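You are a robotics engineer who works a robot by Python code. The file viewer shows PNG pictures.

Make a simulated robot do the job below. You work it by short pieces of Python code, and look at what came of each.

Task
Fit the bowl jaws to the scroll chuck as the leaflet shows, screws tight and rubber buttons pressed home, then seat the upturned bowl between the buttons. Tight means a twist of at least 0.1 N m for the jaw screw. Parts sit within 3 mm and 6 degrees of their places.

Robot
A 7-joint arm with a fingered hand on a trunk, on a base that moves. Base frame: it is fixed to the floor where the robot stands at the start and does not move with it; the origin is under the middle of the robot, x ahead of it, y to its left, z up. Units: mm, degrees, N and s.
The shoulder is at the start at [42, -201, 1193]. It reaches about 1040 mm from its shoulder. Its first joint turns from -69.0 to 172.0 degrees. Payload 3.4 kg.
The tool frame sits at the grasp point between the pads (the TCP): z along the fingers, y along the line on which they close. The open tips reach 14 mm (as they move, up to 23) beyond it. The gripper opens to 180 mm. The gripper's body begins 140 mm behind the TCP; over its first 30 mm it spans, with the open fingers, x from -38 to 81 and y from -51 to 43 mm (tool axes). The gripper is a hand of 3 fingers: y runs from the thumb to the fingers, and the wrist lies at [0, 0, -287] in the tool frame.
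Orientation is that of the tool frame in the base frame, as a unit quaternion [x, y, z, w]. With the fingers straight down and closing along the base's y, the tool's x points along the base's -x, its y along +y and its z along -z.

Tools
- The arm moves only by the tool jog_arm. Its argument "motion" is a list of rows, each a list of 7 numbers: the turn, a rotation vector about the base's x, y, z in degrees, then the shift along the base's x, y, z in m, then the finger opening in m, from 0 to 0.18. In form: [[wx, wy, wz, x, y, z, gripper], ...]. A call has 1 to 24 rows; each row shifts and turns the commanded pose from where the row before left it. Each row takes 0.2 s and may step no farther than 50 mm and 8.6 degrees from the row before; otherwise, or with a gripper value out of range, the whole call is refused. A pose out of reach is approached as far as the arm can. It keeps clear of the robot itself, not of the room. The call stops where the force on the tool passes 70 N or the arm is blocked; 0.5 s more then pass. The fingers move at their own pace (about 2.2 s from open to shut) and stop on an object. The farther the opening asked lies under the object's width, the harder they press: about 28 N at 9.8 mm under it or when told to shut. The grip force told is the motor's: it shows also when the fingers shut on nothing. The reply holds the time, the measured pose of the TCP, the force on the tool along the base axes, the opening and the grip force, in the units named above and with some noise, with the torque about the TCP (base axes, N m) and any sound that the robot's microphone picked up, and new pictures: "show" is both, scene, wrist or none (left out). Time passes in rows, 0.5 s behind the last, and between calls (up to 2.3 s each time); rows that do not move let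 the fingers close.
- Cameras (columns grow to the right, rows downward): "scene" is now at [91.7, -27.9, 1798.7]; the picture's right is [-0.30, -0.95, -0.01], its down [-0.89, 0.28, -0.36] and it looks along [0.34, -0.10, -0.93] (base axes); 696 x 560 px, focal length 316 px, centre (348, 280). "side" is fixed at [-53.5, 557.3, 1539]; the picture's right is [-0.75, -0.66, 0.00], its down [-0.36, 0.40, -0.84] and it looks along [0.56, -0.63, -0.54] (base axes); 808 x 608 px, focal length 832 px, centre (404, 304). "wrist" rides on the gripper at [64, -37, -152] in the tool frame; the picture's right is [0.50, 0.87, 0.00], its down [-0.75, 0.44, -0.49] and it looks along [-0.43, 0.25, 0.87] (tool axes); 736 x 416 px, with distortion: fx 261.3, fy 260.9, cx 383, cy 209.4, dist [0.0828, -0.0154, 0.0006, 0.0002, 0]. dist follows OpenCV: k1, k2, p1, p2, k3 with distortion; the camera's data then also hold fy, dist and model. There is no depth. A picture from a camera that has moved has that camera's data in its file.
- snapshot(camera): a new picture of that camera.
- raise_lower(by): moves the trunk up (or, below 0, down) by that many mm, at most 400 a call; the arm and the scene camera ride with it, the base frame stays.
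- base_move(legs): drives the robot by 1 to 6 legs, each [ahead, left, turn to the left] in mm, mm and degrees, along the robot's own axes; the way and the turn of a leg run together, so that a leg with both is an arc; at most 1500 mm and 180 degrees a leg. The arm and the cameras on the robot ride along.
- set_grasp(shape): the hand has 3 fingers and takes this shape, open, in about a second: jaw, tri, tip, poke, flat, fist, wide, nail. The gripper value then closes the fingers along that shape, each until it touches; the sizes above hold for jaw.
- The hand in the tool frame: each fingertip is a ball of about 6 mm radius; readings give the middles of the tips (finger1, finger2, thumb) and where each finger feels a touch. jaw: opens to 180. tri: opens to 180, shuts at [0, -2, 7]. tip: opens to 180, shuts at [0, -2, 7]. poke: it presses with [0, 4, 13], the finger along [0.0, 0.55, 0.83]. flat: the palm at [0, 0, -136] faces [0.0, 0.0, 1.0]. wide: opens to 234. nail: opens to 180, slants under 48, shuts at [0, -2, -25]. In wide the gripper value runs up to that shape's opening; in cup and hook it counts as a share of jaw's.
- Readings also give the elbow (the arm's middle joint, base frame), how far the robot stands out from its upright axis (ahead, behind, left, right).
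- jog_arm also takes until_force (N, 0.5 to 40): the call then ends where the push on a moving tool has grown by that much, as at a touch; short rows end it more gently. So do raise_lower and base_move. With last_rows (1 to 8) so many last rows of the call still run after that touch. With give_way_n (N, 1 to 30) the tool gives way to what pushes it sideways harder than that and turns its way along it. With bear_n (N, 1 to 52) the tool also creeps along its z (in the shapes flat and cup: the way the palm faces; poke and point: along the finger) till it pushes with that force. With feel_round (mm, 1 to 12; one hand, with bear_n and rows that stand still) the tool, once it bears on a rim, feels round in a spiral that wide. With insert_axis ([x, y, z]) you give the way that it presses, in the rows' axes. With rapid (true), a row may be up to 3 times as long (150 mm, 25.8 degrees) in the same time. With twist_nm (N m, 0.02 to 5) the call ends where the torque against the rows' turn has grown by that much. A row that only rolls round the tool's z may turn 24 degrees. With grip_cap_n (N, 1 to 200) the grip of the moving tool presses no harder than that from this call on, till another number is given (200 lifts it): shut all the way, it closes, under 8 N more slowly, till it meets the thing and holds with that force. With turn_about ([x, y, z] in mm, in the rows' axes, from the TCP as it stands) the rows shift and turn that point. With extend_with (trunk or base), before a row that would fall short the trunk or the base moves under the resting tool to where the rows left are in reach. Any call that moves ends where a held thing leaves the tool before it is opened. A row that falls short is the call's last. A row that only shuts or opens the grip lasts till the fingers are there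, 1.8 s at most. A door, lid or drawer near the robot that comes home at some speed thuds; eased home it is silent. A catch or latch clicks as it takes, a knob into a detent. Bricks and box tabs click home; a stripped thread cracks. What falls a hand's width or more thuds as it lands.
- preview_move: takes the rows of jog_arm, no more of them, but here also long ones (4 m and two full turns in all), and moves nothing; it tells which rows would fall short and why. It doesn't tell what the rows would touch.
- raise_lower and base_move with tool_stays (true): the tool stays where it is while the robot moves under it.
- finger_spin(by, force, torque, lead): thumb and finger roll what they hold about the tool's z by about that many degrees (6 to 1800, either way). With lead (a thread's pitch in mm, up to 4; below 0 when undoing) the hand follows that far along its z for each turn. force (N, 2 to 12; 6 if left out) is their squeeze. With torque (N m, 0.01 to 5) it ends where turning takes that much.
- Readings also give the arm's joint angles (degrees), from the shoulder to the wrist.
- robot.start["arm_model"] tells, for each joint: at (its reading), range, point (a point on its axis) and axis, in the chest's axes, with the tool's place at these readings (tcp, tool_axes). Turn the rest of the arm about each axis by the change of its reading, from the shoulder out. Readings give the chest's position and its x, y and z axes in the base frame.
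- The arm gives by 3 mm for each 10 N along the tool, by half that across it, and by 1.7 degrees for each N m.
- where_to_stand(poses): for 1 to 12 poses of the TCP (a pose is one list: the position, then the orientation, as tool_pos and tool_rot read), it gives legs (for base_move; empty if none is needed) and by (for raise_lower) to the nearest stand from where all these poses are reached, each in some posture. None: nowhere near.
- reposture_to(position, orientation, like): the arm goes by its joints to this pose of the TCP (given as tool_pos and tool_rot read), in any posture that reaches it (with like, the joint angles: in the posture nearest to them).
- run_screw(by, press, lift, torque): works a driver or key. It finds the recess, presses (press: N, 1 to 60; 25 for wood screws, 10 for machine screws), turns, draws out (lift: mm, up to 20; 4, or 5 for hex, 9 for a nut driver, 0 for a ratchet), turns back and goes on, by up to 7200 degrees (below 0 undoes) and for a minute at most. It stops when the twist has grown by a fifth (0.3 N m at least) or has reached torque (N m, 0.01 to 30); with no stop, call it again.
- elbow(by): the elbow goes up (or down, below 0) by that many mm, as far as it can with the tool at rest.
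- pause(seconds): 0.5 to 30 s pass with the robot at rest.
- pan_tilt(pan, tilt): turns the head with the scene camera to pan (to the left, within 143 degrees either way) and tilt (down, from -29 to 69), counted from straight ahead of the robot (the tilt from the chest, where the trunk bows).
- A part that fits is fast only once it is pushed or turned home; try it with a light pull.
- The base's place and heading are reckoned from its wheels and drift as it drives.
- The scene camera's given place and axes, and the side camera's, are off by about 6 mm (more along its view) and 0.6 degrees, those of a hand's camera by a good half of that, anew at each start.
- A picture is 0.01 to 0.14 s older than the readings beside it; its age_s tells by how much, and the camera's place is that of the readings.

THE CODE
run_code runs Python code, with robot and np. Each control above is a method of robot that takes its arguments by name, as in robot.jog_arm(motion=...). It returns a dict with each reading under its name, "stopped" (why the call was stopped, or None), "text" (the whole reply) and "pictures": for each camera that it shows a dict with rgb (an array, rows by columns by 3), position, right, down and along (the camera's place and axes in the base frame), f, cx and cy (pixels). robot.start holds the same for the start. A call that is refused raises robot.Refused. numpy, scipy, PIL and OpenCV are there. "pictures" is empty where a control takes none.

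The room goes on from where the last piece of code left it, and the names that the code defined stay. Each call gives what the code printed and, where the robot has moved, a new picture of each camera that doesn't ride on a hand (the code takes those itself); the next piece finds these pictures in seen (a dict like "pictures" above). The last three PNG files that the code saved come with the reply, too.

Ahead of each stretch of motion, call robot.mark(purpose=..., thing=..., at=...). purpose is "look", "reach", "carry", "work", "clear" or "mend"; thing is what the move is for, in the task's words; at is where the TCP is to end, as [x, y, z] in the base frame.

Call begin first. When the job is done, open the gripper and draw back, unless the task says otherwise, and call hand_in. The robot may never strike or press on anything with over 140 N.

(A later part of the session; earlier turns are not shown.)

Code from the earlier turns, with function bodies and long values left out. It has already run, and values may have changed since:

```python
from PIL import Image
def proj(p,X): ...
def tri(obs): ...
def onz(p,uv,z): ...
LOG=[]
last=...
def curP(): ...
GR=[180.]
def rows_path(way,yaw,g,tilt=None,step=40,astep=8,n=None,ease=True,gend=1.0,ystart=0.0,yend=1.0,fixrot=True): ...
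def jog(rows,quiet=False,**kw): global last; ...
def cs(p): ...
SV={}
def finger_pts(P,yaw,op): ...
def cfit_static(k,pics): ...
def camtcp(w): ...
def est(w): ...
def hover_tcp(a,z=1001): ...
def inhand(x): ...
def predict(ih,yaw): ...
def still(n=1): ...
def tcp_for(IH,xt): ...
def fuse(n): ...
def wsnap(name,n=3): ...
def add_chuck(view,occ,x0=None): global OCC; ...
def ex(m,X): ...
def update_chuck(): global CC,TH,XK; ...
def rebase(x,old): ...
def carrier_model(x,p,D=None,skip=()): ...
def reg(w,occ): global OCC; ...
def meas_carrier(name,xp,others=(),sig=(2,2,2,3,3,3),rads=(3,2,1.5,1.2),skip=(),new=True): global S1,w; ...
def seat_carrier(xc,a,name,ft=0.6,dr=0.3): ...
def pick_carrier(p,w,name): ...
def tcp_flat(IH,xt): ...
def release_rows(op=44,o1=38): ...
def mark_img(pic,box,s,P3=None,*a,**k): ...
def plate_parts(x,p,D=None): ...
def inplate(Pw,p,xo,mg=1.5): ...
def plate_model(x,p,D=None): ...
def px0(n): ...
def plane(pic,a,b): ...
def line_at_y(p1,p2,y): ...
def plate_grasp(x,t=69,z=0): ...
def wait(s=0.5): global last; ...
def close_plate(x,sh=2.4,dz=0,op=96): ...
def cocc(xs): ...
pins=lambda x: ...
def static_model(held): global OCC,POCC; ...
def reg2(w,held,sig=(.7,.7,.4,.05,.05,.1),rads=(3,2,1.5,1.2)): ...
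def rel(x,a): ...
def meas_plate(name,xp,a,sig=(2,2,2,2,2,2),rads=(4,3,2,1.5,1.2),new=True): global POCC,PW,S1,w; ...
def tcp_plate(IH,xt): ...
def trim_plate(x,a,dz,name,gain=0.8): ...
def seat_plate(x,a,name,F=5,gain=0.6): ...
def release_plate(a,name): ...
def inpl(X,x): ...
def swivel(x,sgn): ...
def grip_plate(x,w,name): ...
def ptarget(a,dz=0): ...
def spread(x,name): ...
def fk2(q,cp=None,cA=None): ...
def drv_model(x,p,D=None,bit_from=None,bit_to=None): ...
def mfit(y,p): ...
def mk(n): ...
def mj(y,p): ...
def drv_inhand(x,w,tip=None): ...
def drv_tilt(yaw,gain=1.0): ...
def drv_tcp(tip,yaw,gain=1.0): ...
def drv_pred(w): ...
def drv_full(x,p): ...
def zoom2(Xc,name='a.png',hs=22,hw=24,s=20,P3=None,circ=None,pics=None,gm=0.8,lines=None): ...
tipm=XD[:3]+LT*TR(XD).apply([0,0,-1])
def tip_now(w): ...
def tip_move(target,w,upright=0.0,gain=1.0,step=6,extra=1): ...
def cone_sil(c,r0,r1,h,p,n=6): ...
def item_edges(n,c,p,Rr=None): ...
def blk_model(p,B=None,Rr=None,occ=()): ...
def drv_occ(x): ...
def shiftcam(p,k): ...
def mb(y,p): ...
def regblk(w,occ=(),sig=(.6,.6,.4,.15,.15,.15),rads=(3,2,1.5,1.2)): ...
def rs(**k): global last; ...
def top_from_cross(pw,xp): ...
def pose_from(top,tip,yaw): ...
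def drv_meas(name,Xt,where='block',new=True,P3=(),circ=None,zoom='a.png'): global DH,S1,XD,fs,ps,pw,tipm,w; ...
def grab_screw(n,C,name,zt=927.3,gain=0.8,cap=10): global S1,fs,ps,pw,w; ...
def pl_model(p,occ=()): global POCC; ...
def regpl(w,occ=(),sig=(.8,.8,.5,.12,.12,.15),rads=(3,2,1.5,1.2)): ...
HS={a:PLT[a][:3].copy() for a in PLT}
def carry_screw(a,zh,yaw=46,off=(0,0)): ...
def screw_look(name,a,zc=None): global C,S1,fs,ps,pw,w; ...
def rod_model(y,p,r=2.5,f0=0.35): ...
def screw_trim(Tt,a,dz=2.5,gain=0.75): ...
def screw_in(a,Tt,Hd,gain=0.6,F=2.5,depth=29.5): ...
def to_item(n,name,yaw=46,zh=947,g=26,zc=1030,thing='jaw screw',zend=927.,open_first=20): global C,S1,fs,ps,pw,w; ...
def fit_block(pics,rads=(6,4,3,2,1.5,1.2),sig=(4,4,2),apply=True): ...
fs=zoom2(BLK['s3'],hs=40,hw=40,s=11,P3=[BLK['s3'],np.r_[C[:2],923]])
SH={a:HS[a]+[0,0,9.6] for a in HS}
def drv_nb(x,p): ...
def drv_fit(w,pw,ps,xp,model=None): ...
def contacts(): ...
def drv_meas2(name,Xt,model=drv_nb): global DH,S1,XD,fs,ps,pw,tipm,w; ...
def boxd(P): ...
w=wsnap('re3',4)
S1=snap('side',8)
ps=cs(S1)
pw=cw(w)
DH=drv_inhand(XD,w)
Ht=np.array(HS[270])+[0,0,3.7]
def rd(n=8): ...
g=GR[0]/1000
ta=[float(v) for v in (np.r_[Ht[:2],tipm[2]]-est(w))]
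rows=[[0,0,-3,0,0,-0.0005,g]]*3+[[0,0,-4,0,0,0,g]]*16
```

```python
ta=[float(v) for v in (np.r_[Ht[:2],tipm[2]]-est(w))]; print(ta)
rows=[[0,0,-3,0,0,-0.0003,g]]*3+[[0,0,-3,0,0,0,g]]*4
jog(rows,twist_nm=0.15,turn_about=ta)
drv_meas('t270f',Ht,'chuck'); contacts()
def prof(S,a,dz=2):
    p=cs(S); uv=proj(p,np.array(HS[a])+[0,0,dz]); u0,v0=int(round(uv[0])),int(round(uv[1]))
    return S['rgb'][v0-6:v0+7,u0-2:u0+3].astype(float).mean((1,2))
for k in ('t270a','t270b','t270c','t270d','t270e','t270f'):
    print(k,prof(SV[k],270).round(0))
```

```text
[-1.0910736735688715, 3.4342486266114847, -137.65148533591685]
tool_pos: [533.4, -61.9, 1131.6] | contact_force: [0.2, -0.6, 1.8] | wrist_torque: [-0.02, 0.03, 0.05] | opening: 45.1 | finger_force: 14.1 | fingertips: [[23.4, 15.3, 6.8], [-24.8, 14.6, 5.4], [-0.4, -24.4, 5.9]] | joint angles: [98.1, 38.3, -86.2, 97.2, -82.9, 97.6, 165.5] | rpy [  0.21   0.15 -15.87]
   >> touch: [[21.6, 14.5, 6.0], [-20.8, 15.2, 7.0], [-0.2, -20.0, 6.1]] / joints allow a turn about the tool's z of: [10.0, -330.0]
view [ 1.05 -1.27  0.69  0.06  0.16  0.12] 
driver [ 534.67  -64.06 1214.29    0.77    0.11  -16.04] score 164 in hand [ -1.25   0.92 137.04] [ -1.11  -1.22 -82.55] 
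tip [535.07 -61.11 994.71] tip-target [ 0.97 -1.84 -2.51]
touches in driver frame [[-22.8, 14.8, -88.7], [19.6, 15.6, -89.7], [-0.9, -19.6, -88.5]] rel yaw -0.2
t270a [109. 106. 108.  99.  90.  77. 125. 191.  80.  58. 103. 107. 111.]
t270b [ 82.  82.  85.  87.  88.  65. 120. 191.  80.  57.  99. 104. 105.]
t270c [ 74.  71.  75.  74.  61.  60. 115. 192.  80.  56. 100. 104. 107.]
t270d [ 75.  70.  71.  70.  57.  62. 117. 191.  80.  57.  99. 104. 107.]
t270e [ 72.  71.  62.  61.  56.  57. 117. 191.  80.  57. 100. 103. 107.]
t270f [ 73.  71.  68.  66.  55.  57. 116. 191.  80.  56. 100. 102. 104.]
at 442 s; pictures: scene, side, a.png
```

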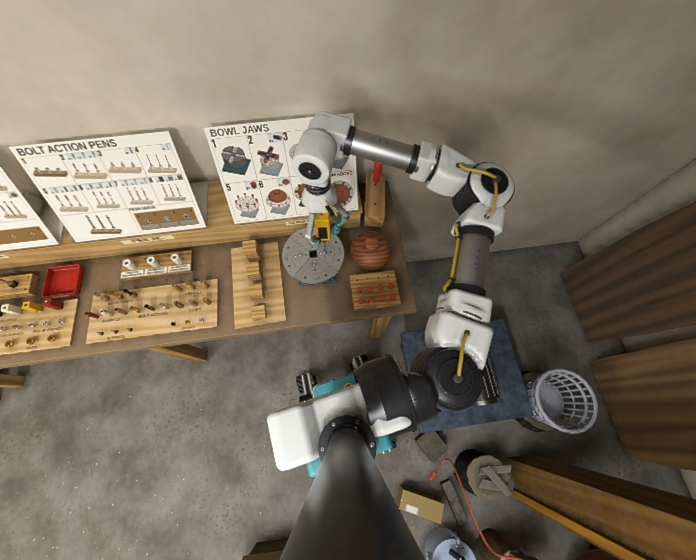

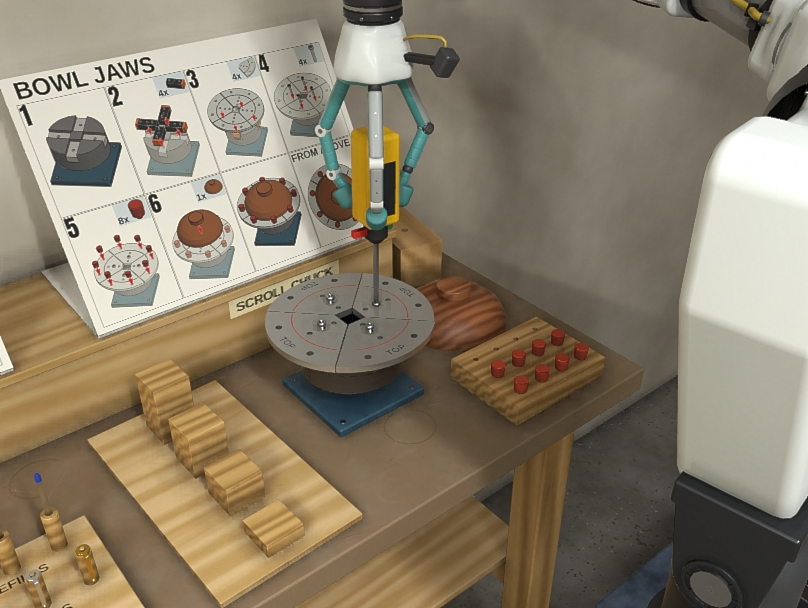

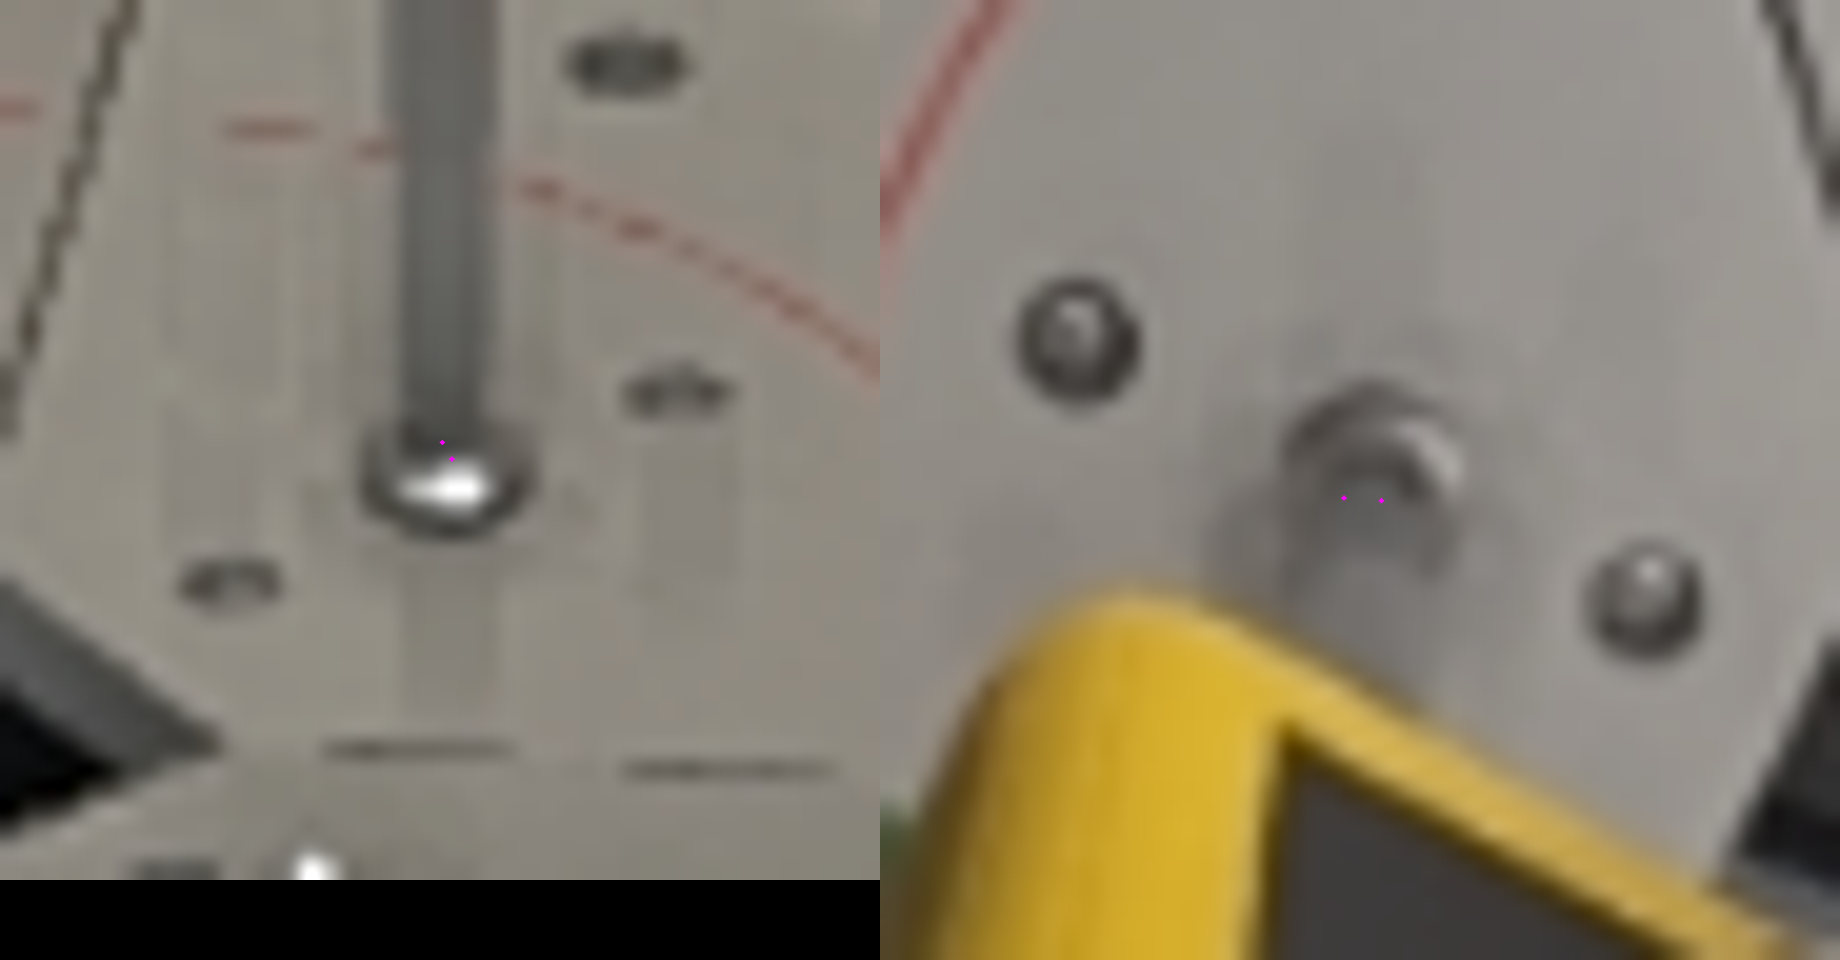

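```python
ks=('t270a','t270b','t270c','t270d','t270e','t270f')
uv=proj(ps,Ht); u0=int(uv[0])-10
im=Image.new('RGB',(6*20*13,84*13))
for i,k in enumerate(ks):
    a=SV[k]['rgb'][int(uv[1])-76:int(uv[1])+8,u0:u0+20]
    a=(np.clip((a/255.)*1.6,0,1)**0.8*255).astype(np.uint8)
    im.paste(Image.fromarray(a).resize((260,84*13),Image.BICUBIC),(i*260,0))
im.save('a.png')
for l in LOG[-6:]: print(l['clock'],l['tool_pos'],l['contact_force'],l['wrist_torque'],[k for k in l if 'sound' in k or 'hear' in k])
for k in ks:
    a=SV[k]['rgb'][int(uv[1])-68:int(uv[1])-52,u0+3:u0+17].astype(float).mean(2); 
    print(k,(a<42).sum(1), a.min(1).round(0))
```

```text
424.8 [534.7, -58.9, 1147.0] [0.5, -0.2, -3.6] [0.0, -0.02, 0.0] []
425.9 [535.0, -57.7, 1138.9] [-0.2, -0.2, -3.5] [-0.01, 0.02, 0.02] []
428.8 [535.9, -57.7, 1133.5] [0.5, 0.0, -1.4] [-0.02, -0.08, -0.01] []
432.4 [537.2, -57.9, 1133.8] [0.4, 0.1, 0.0] [-0.02, -0.03, 0.02] []
436.6 [534.7, -62.8, 1130.9] [0.5, -0.5, 0.4] [-0.03, -0.01, 0.0] []
438.6 [533.4, -61.9, 1131.6] [0.2, -0.6, 1.8] [-0.02, 0.03, 0.05] []
t270a [0 0 0 0 0 0 0 0 0 0 0 0 0 0 0 0] [60. 59. 65. 66. 61. 61. 62. 61. 62. 58. 61. 61. 61. 61. 61. 62.]
t270b [14 14 11 11 10  7  3  0  0  0  0  0  0  0  0  0] [26. 27. 22. 14. 20. 24. 31. 58. 57. 61. 61. 62. 64. 66. 65. 66.]
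t270c [14 14 14 14 14 13 10 10  9  6  0  0  0  0  0  0] [28. 31. 31. 26. 28. 26. 21. 22. 24. 26. 53. 51. 54. 58. 59. 61.]
t270d [ 1  1  0  2  3  4 11 10  7  4  0  0  0  0  0  0] [41. 42. 43. 40. 38. 19. 21. 20. 22. 36. 50. 51. 55. 57. 59. 61.]
t270e [12 11 11 11 11  8 13 11  9  5  0  0  0  0  0  0] [33. 33. 34. 33. 32. 25. 21. 20. 23. 28. 61. 59. 59. 63. 64. 64.]
t270f [12  9  6  6  5  7 12 10  6  1  0  0  0  0  0  0] [32. 34. 35. 36. 35. 26. 27. 27. 29. 37. 46. 45. 51. 53. 55. 55.]
at 442 s; pictures: a.png
```

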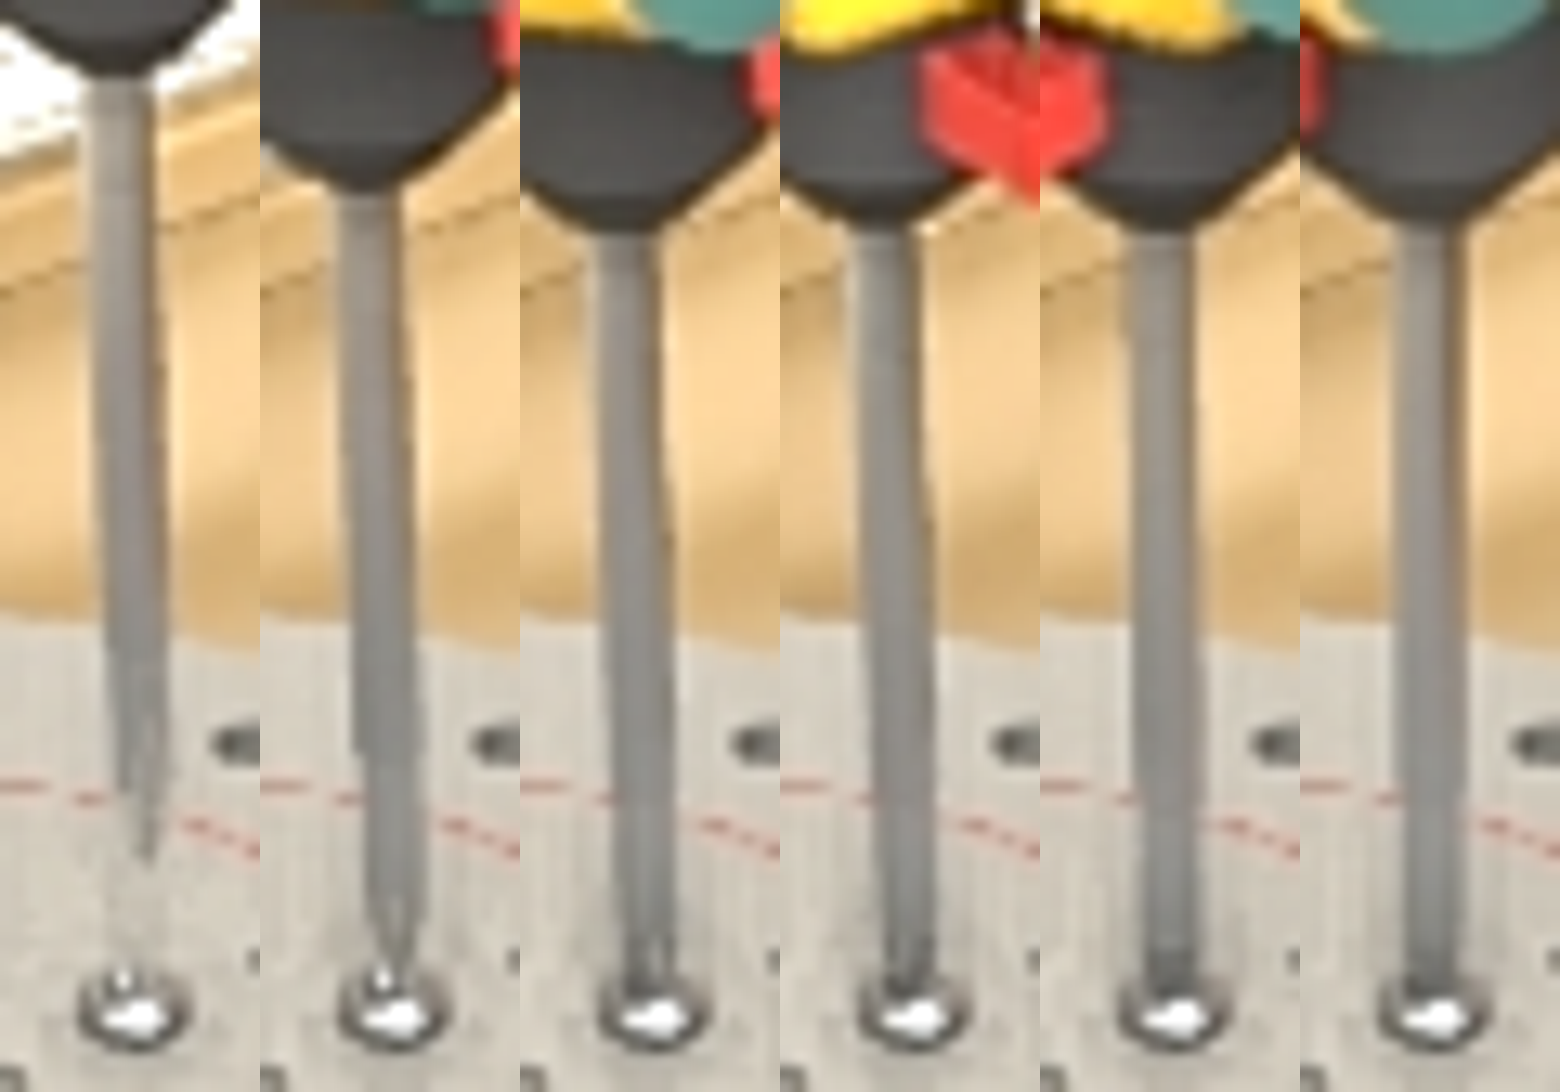

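```python
print(SH)
DH['tip']=np.array([1.3,2.2,138.2]); DH['top']=np.array([-0.7,-0.9,-81.3]); DH['ax']=(DH['tip']-DH['top'])/np.linalg.norm(DH['tip']-DH['top'])
def to_screw(a,yaw,name,h=5,lift=14):
    global Ht
    Ht=np.array(SH[a],float); Tg,Tl=drv_tcp(Ht+[0,0,h],yaw)
    robot.mark(purpose='carry',thing='driver to the next jaw screw',at=[float(v) for v in Tg])
    P0=curP().copy(); zt=max(P0[2]+lift,Tg[2]+5)
    d=np.r_[(Tg-P0)[:2],0]
    way=[P0+[0,0,8],np.r_[P0[:2],zt]+d*0.12,np.r_[Tg[:2],zt]-d*0.12,Tg]
    jog(rows_path(way,yaw,GR[0],tilt=Tl,step=10,astep=8.3,ystart=0.08)+still(1))
    drv_meas(name,Ht,'chuck'); contacts()
to_screw(180,90,'s180a',lift=17)
```

```text
{0: array([ 579.68,  -26.91, 1003.21]), 180: array([ 501.28,  -14.18, 1003.47]), 270: array([ 534.49,  -59.98, 1002.34]), 90: array([ 547.37,   18.43, 1003.35])}
tool_pos: [501.2, -15.4, 1145.3] | contact_force: [-0.5, -0.1, -3.4] | wrist_torque: [-0.01, -0.02, 0.01] | opening: 44.5 | finger_force: 13.8 | fingertips: [[23.4, 15.3, 6.8], [-24.8, 14.6, 5.4], [-0.4, -24.4, 5.9]] | joint angles: [96.5, 33.3, -81.4, 101.5, -83.6, 99.7, 68.8] | rpy [-1.3  -0.64 90.33]
   >> touch: [[20.4, 15.1, 6.3], [-21.0, 15.1, 6.1], [0.6, -20.3, 6.3]] / joints allow a turn about the tool's z of: [100.0, -240.0]
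view [ 0.65  0.25 -0.34  0.08  0.15  0.02] 
driver [ 502.24  -15.86 1226.96    0.87   -0.55   90.1 ] score 177 in hand [  0.22   5.61 137.86] [ -0.11  -2.69 -81.59] 
tip [ 498.89  -13.75 1007.4 ] tip-target [-2.39  0.43  3.93]
touches in driver frame [[-20.4, 14.4, -88.5], [21.0, 14.6, -88.3], [-0.5, -20.9, -87.2]] rel yaw -0.2
at 445 s; pictures: scene, side, a.png
```

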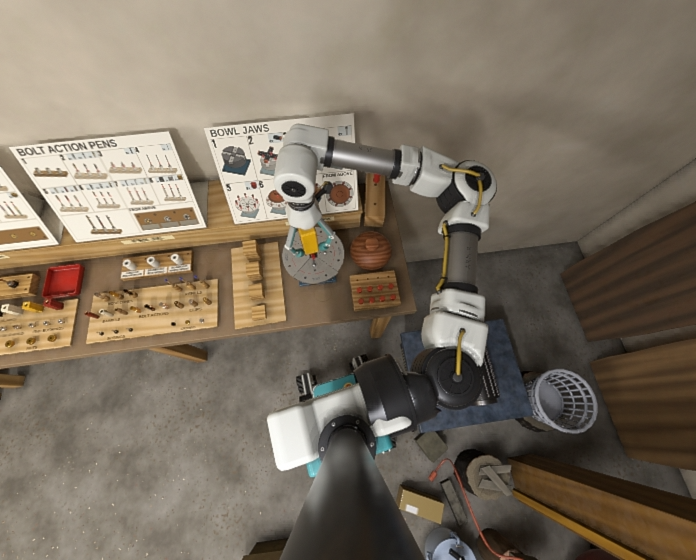

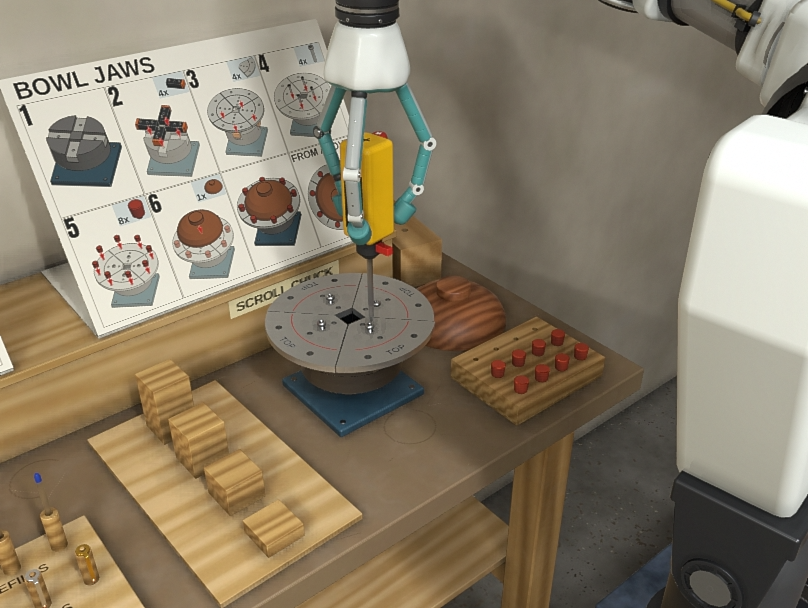

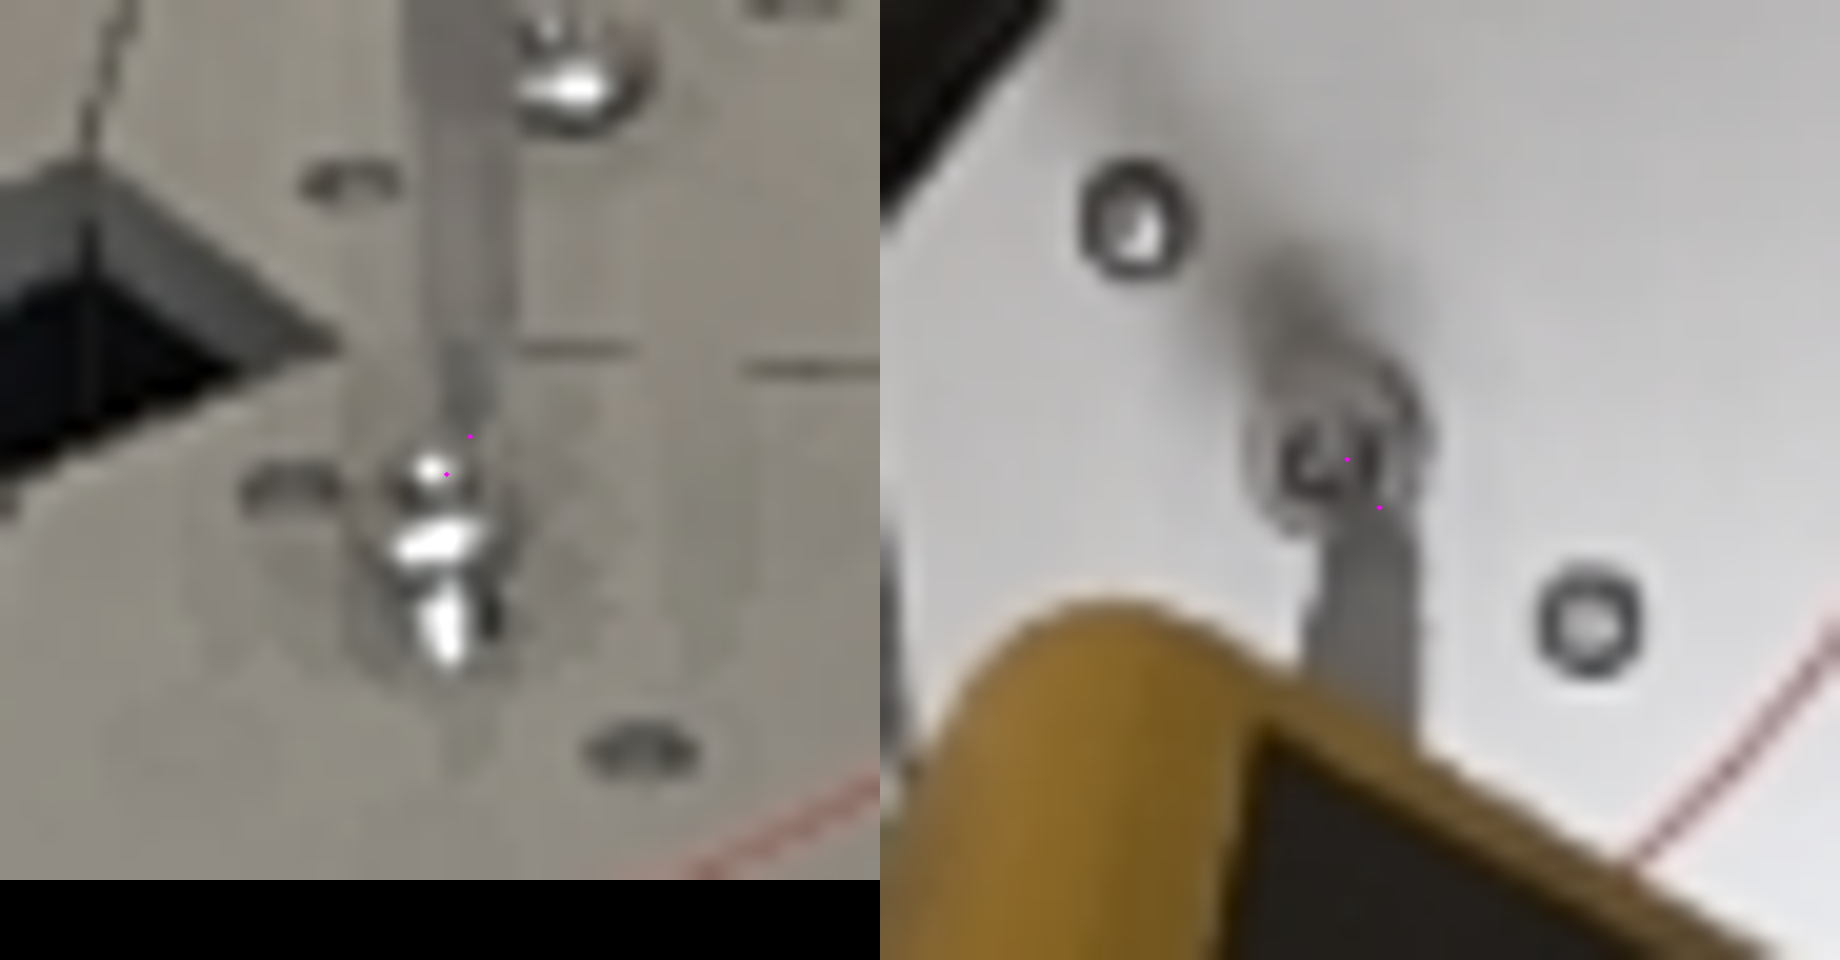

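```python
Hr,e=tri([(ps,fs[0](443,487)),(pw,fs[1](1331,460))]); print(Hr,e,onz(pw,fs[1](1331,460),1002.6))
Ht=np.r_[Hr[:2],1002.6]
robot.mark(purpose='reach',thing='recess of the near jaw screw',at=[float(v) for v in curP()+(Ht+[0,0,-3]-tipm)])
jog(tip_move(Ht+[0,0,2.5],w,upright=0.7,gain=0.85,step=2,extra=1))
drv_meas('s180b',Ht,'chuck')
```

```text
[ 501.68  -13.75 1002.66] [0.4, 0.4] [ 501.94  -13.49 1002.6 ]
tool_pos: [501.7, -12.9, 1144.5] | contact_force: [0.7, 0.1, -2.8] | wrist_torque: [-0.05, -0.05, 0.01] | opening: 44.5 | finger_force: 14.1 | fingertips: [[23.4, 15.3, 6.8], [-24.8, 14.6, 5.4], [-0.4, -24.4, 5.9]] | joint angles: [96.7, 32.8, -81.7, 101.3, -84.0, 99.8, 69.1] | rpy [-1.38 -0.08 90.16]
   >> touch: [[20.5, 14.7, 6.0], [-21.4, 15.6, 6.1], [0.7, -20.3, 6.7]] / joints allow a turn about the tool's z of: [100.0, -240.0]
view [ 0.58 -0.32 -0.24 -0.    0.11  0.14] 
driver [ 503.33  -13.78 1225.76    0.62   -0.08   90.06] score 179 in hand [  0.95   4.8  138.05] [  0.95  -2.87 -81.41] 
tip [ 500.94  -13.48 1006.18] tip-target [-0.75  0.27  3.58]
at 446 s; pictures: scene, side, a.png
```

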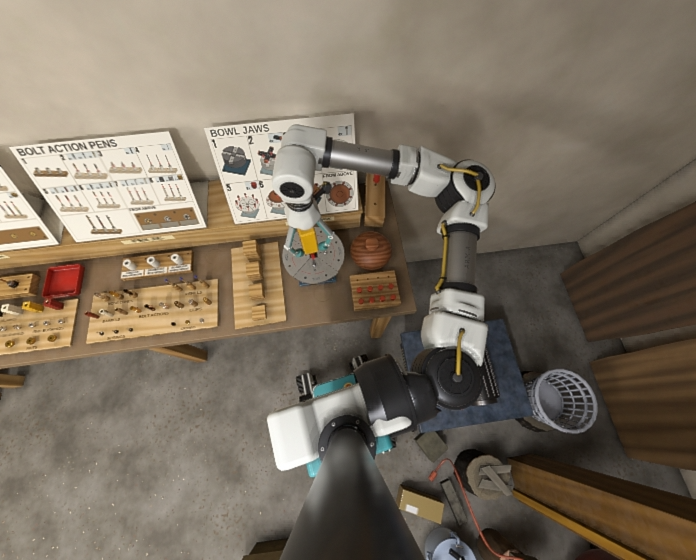

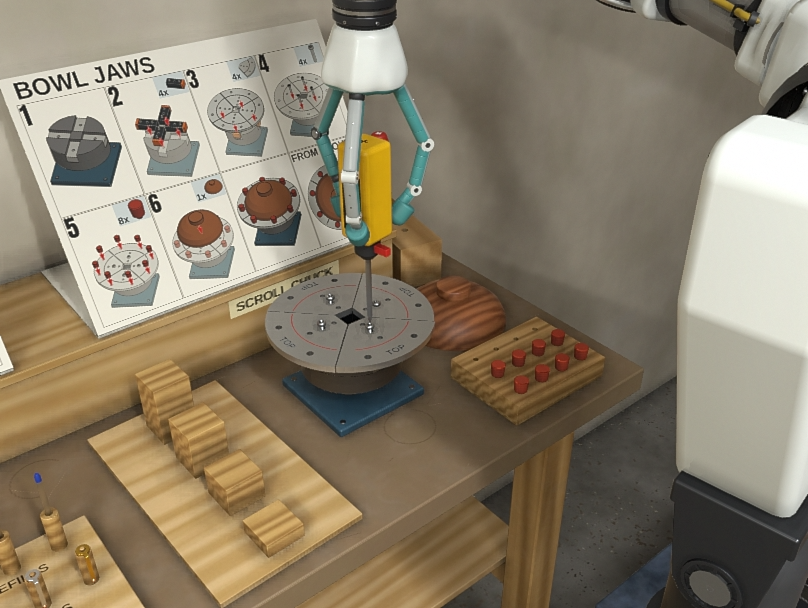

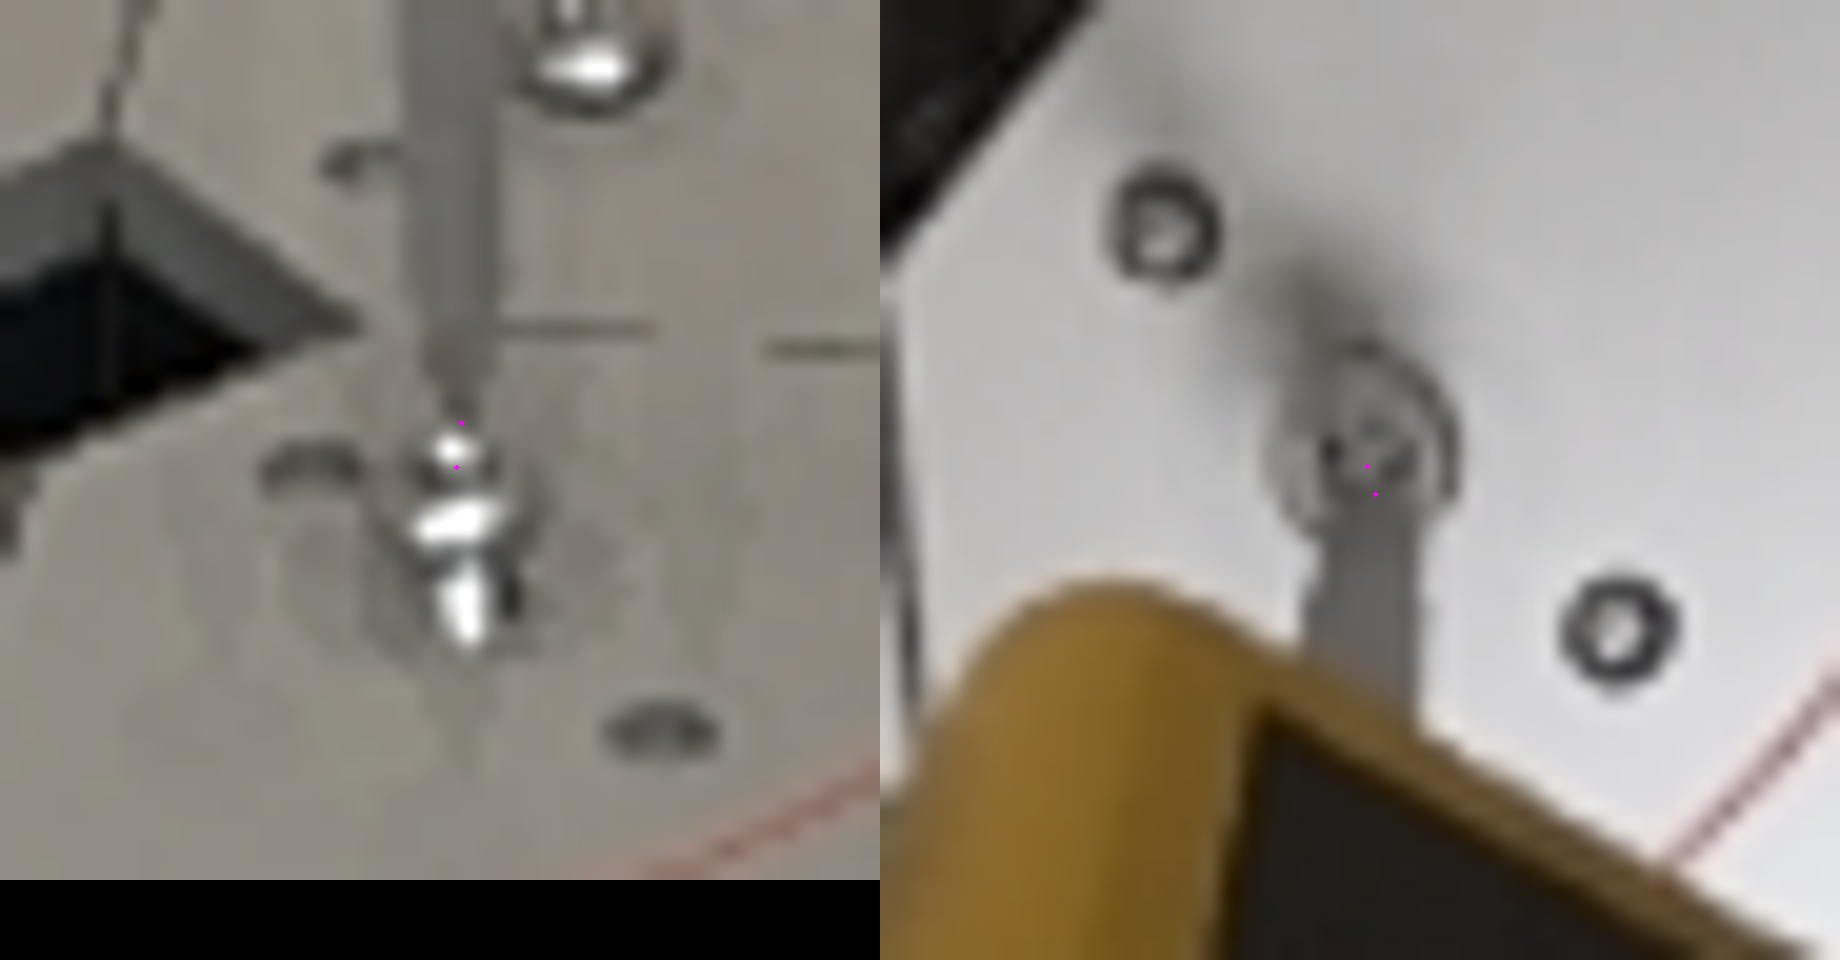

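```python
rows=[[0,0,0,0.0002,0,-0.0012,g]]*2+[[0,0,0,0,0,-0.0007,g]]*13
jog(rows,until_force=6)
drv_meas('s180c',Ht,'chuck'); contacts(); print(last['text'])
```

```text
stopped: stopped in row 12: the force on the tool changed by as much as was asked; the commanded pose now lies on the row's line, as far along as the tool got | tool_pos: [501.5, -12.5, 1138.5] | contact_force: [-0.5, -0.6, -1.4] | wrist_torque: [-0.02, -0.01, 0.0] | opening: 44.5 | finger_force: 14.3 | fingertips: [[23.4, 15.3, 6.8], [-24.8, 14.6, 5.4], [-0.4, -24.4, 5.9]] | joint angles: [96.2, 32.8, -82.0, 101.4, -84.5, 99.5, 69.0] | rpy [-1.38 -0.08 90.33]
   >> touch: [[22.0, 14.9, 5.9], [-20.9, 15.0, 5.6], [0.0, -19.7, 5.7]] / joints allow a turn about the tool's z of: [100.0, -240.0] / stopped in row 12: the force on the tool changed by as much as was asked; the commanded pose now lies on the row's line, as far along as the tool got
view [ 1.38 -0.2  -0.94  0.14  0.13  0.14] 
driver [ 502.71  -13.14 1220.09    0.17    0.21   90.09] score 169 in hand [  1.41   3.29 138.14] [  0.31  -2.65 -81.37] 
tip [ 502.05  -13.95 1000.5 ] tip-target [ 0.37 -0.21 -2.1 ]
touches in driver frame [[-21.3, 15.1, -87.8], [21.6, 15.4, -87.3], [0.8, -19.4, -86.6]] rel yaw -0.2
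clock: 449.1
tool_pos: [501.5, -12.5, 1138.5]
tool_rot: [0.709, -0.705, 0.008, -0.009]
contact_force: [-0.5, -0.6, -1.4]
wrist_torque: [-0.02, -0.01, 0.0]
opening: 44.5
finger_force: 14.3
shape: jaw
fingertips: [[23.4, 15.3, 6.8], [-24.8, 14.6, 5.4], [-0.4, -24.4, 5.9]]
touch: [[22.0, 14.9, 5.9], [-20.9, 15.0, 5.6], [0.0, -19.7, 5.7]]
joint angles: [96.2, 32.8, -82.0, 101.4, -84.5, 99.5, 69.0]
elbow: [400.0, -347.2, 1363.5]
joints allow a turn about the tool's z of: [100.0, -240.0]
trunk travel left (down, up): [-431.0, 111.0]
robot x, y, heading: [39.3, 33.9, -0.1]
stands out: [566.0, 287.0, 267.0, 460.0]
chest position: [45.5, 30.9, 1324.3]
chest axes: [[0.9999, 0.0003, -0.0105], [-0.0003, 1.0, 0.0035], [0.0105, -0.0035, 0.9999]]
head pan, tilt: [-17.4, 68.8]
stopped in row 12: the force on the tool changed by as much as was asked; the commanded pose now lies on the row's line, as far along as the tool got
at 449 s; pictures: scene, side, a.png
```

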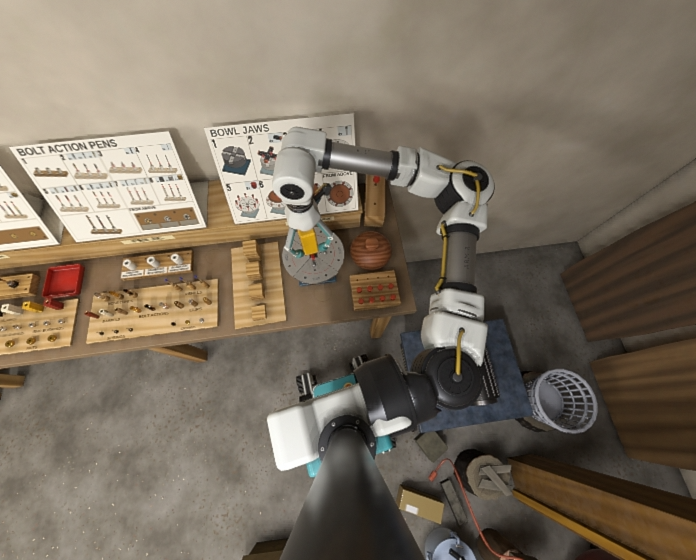

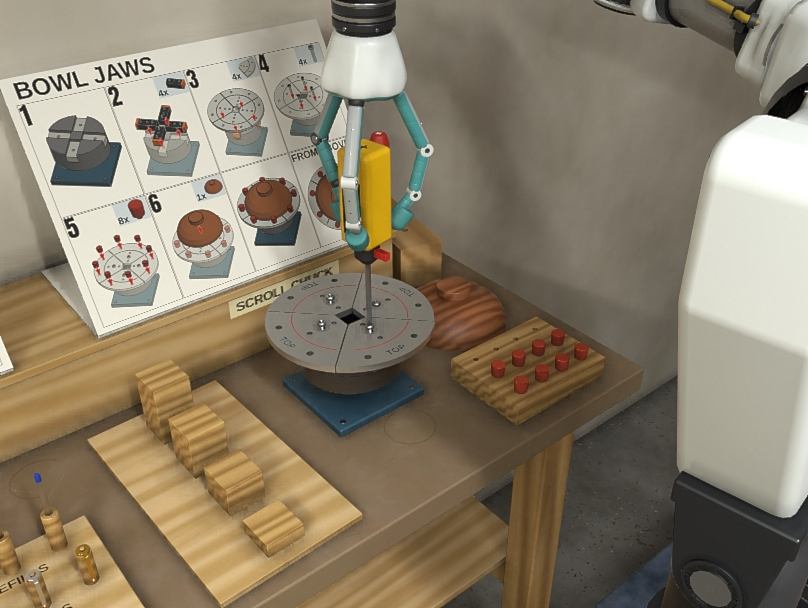

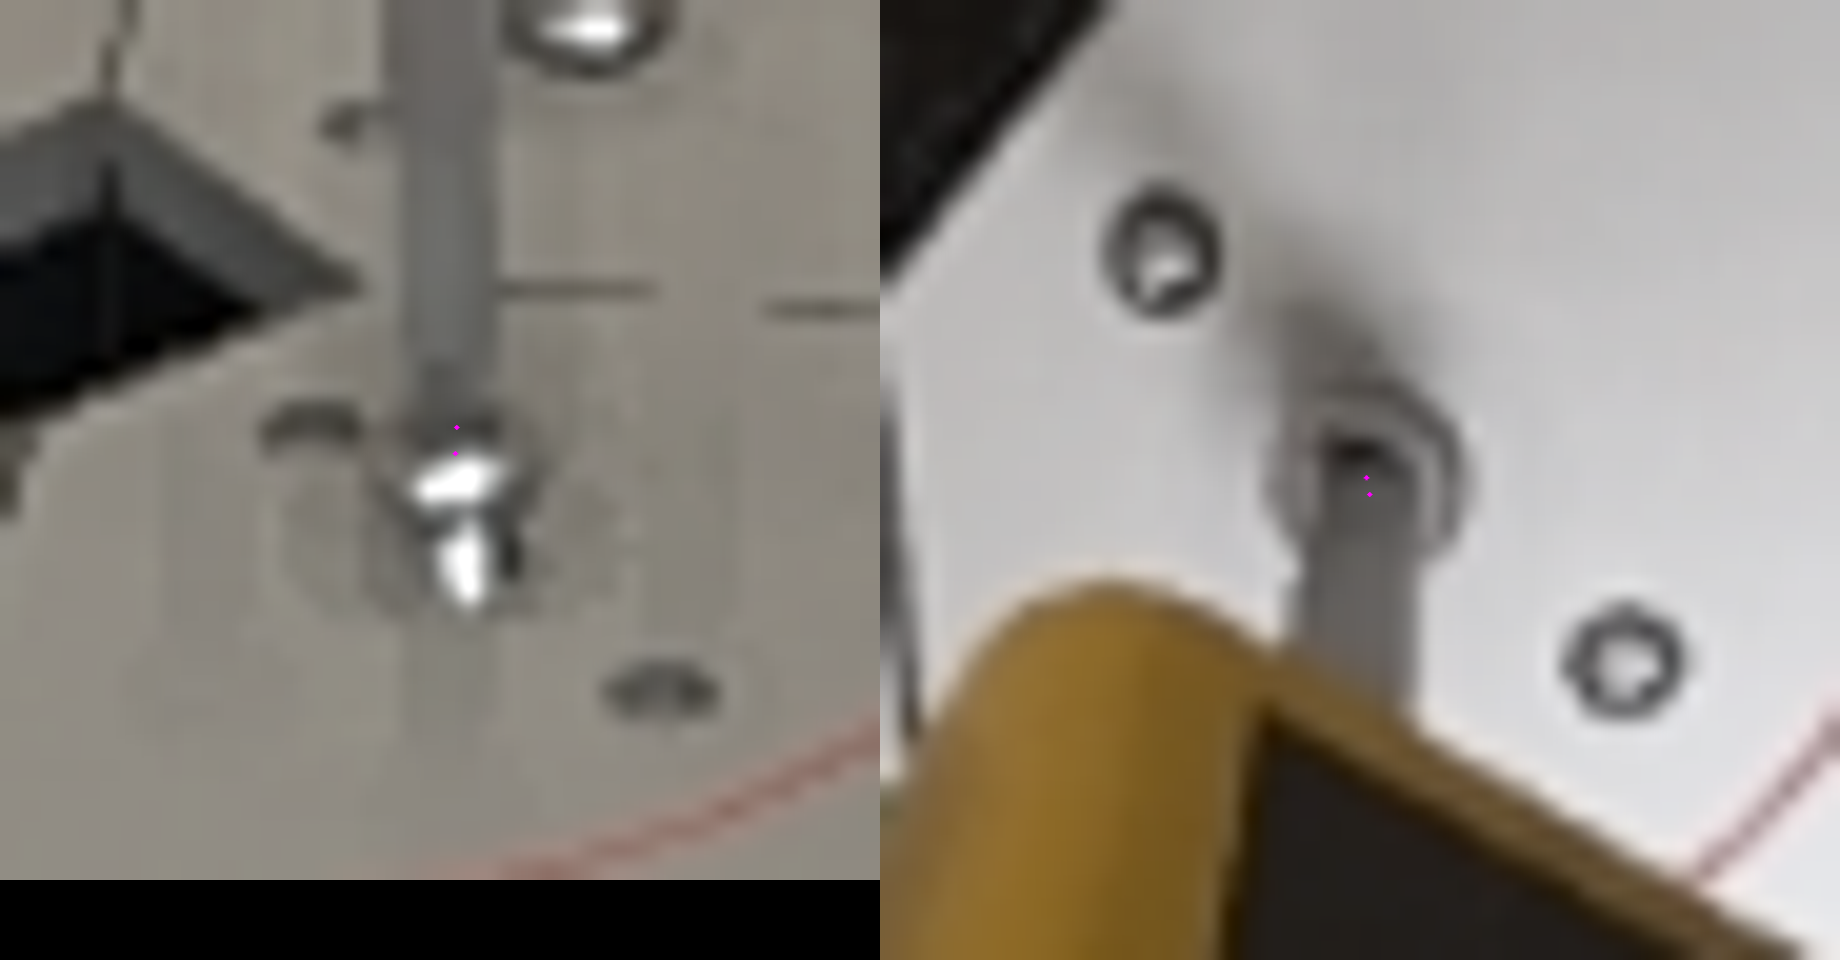

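```python
def hl(S,a,guess):
    """height of the head's wide highlight over the plate, from the side picture"""
    p=cs(S); X=np.array(HS[a],float); uv=proj(p,X+[0,0,guess]); d=proj(p,X+[0,0,guess+1])-uv
    u0=int(round(uv[0]-0.5)); v0=int(round(uv[1]-0.5)); A=S['rgb'][v0-3:v0+4,u0-4:u0+5].astype(float).mean(2)
    W=np.clip(A-125,0,None); pr=W.sum(1); k=int(np.argmax(pr)); lo,hi=max(0,k-1),min(7,k+2)
    v=v0-3+0.5+(pr[lo:hi]*np.arange(lo,hi)).sum()/pr[lo:hi].sum()
    return round(guess+(v-uv[1])/d[1],2)
print('270 seated',[hl(SV[k],270,0) for k in ks])
print('proud',[hl(SV['s180a'],a,5) for a in (0,90,180)],[hl(SV[k],180,5) for k in ('s180b','s180c')])
robot.mark(purpose='work',thing='run the near jaw screw down',at=[float(v) for v in curP()+[0,0,-6]])
jog([[0,0,0,0,0,-0.0005,g]]*9+still(3)); print(last['text'].split('head pan')[1])
drv_meas('s180d',Ht,'chuck'); contacts(); print('head',hl(S1,180,4))
```

```text
270 seated [np.float64(0.53), np.float64(0.5), np.float64(0.46), np.float64(0.47), np.float64(0.48), np.float64(0.47)]
proud [np.float64(5.68), np.float64(5.2), np.float64(4.91)] [np.float64(4.91), np.float64(4.9)]
tool_pos: [503.7, -12.4, 1136.1] | contact_force: [-1.0, -0.5, 4.3] | wrist_torque: [-0.02, 0.04, 0.02] | opening: 44.8 | finger_force: 14.1 | fingertips: [[23.4, 15.3, 6.8], [-24.8, 14.6, 5.4], [-0.4, -24.4, 5.9]] | joint angles: [95.9, 32.8, -82.1, 101.2, -84.7, 99.3, 68.9] | rpy [-1.38 -0.08 90.33]
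   >> mean force: [-0.55, -0.44, 5.2] / touch: [[21.8, 15.1, 5.7], [-20.8, 14.3, 5.8], [-0.6, -20.1, 6.4]] / joints allow a turn about the tool's z of: [100.0, -240.0]
, tilt: [-17.4, 68.8]
view [ 1.4   0.35 -0.53  0.17  0.16  0.15] 
driver [ 503.75  -12.29 1218.12    0.43    0.5    89.89] score 175 in hand [  1.57   4.77 137.49] [ -0.64  -2.17 -81.99] 
tip [502.09 -14.22 998.53] tip-target [ 0.41 -0.47 -4.07]
touches in driver frame [[-21.7, 14.3, -88.4], [20.9, 13.8, -88.1], [1.0, -20.7, -87.8]] rel yaw -0.4
head 3.47
at 455 s; pictures: scene, side, a.png
```

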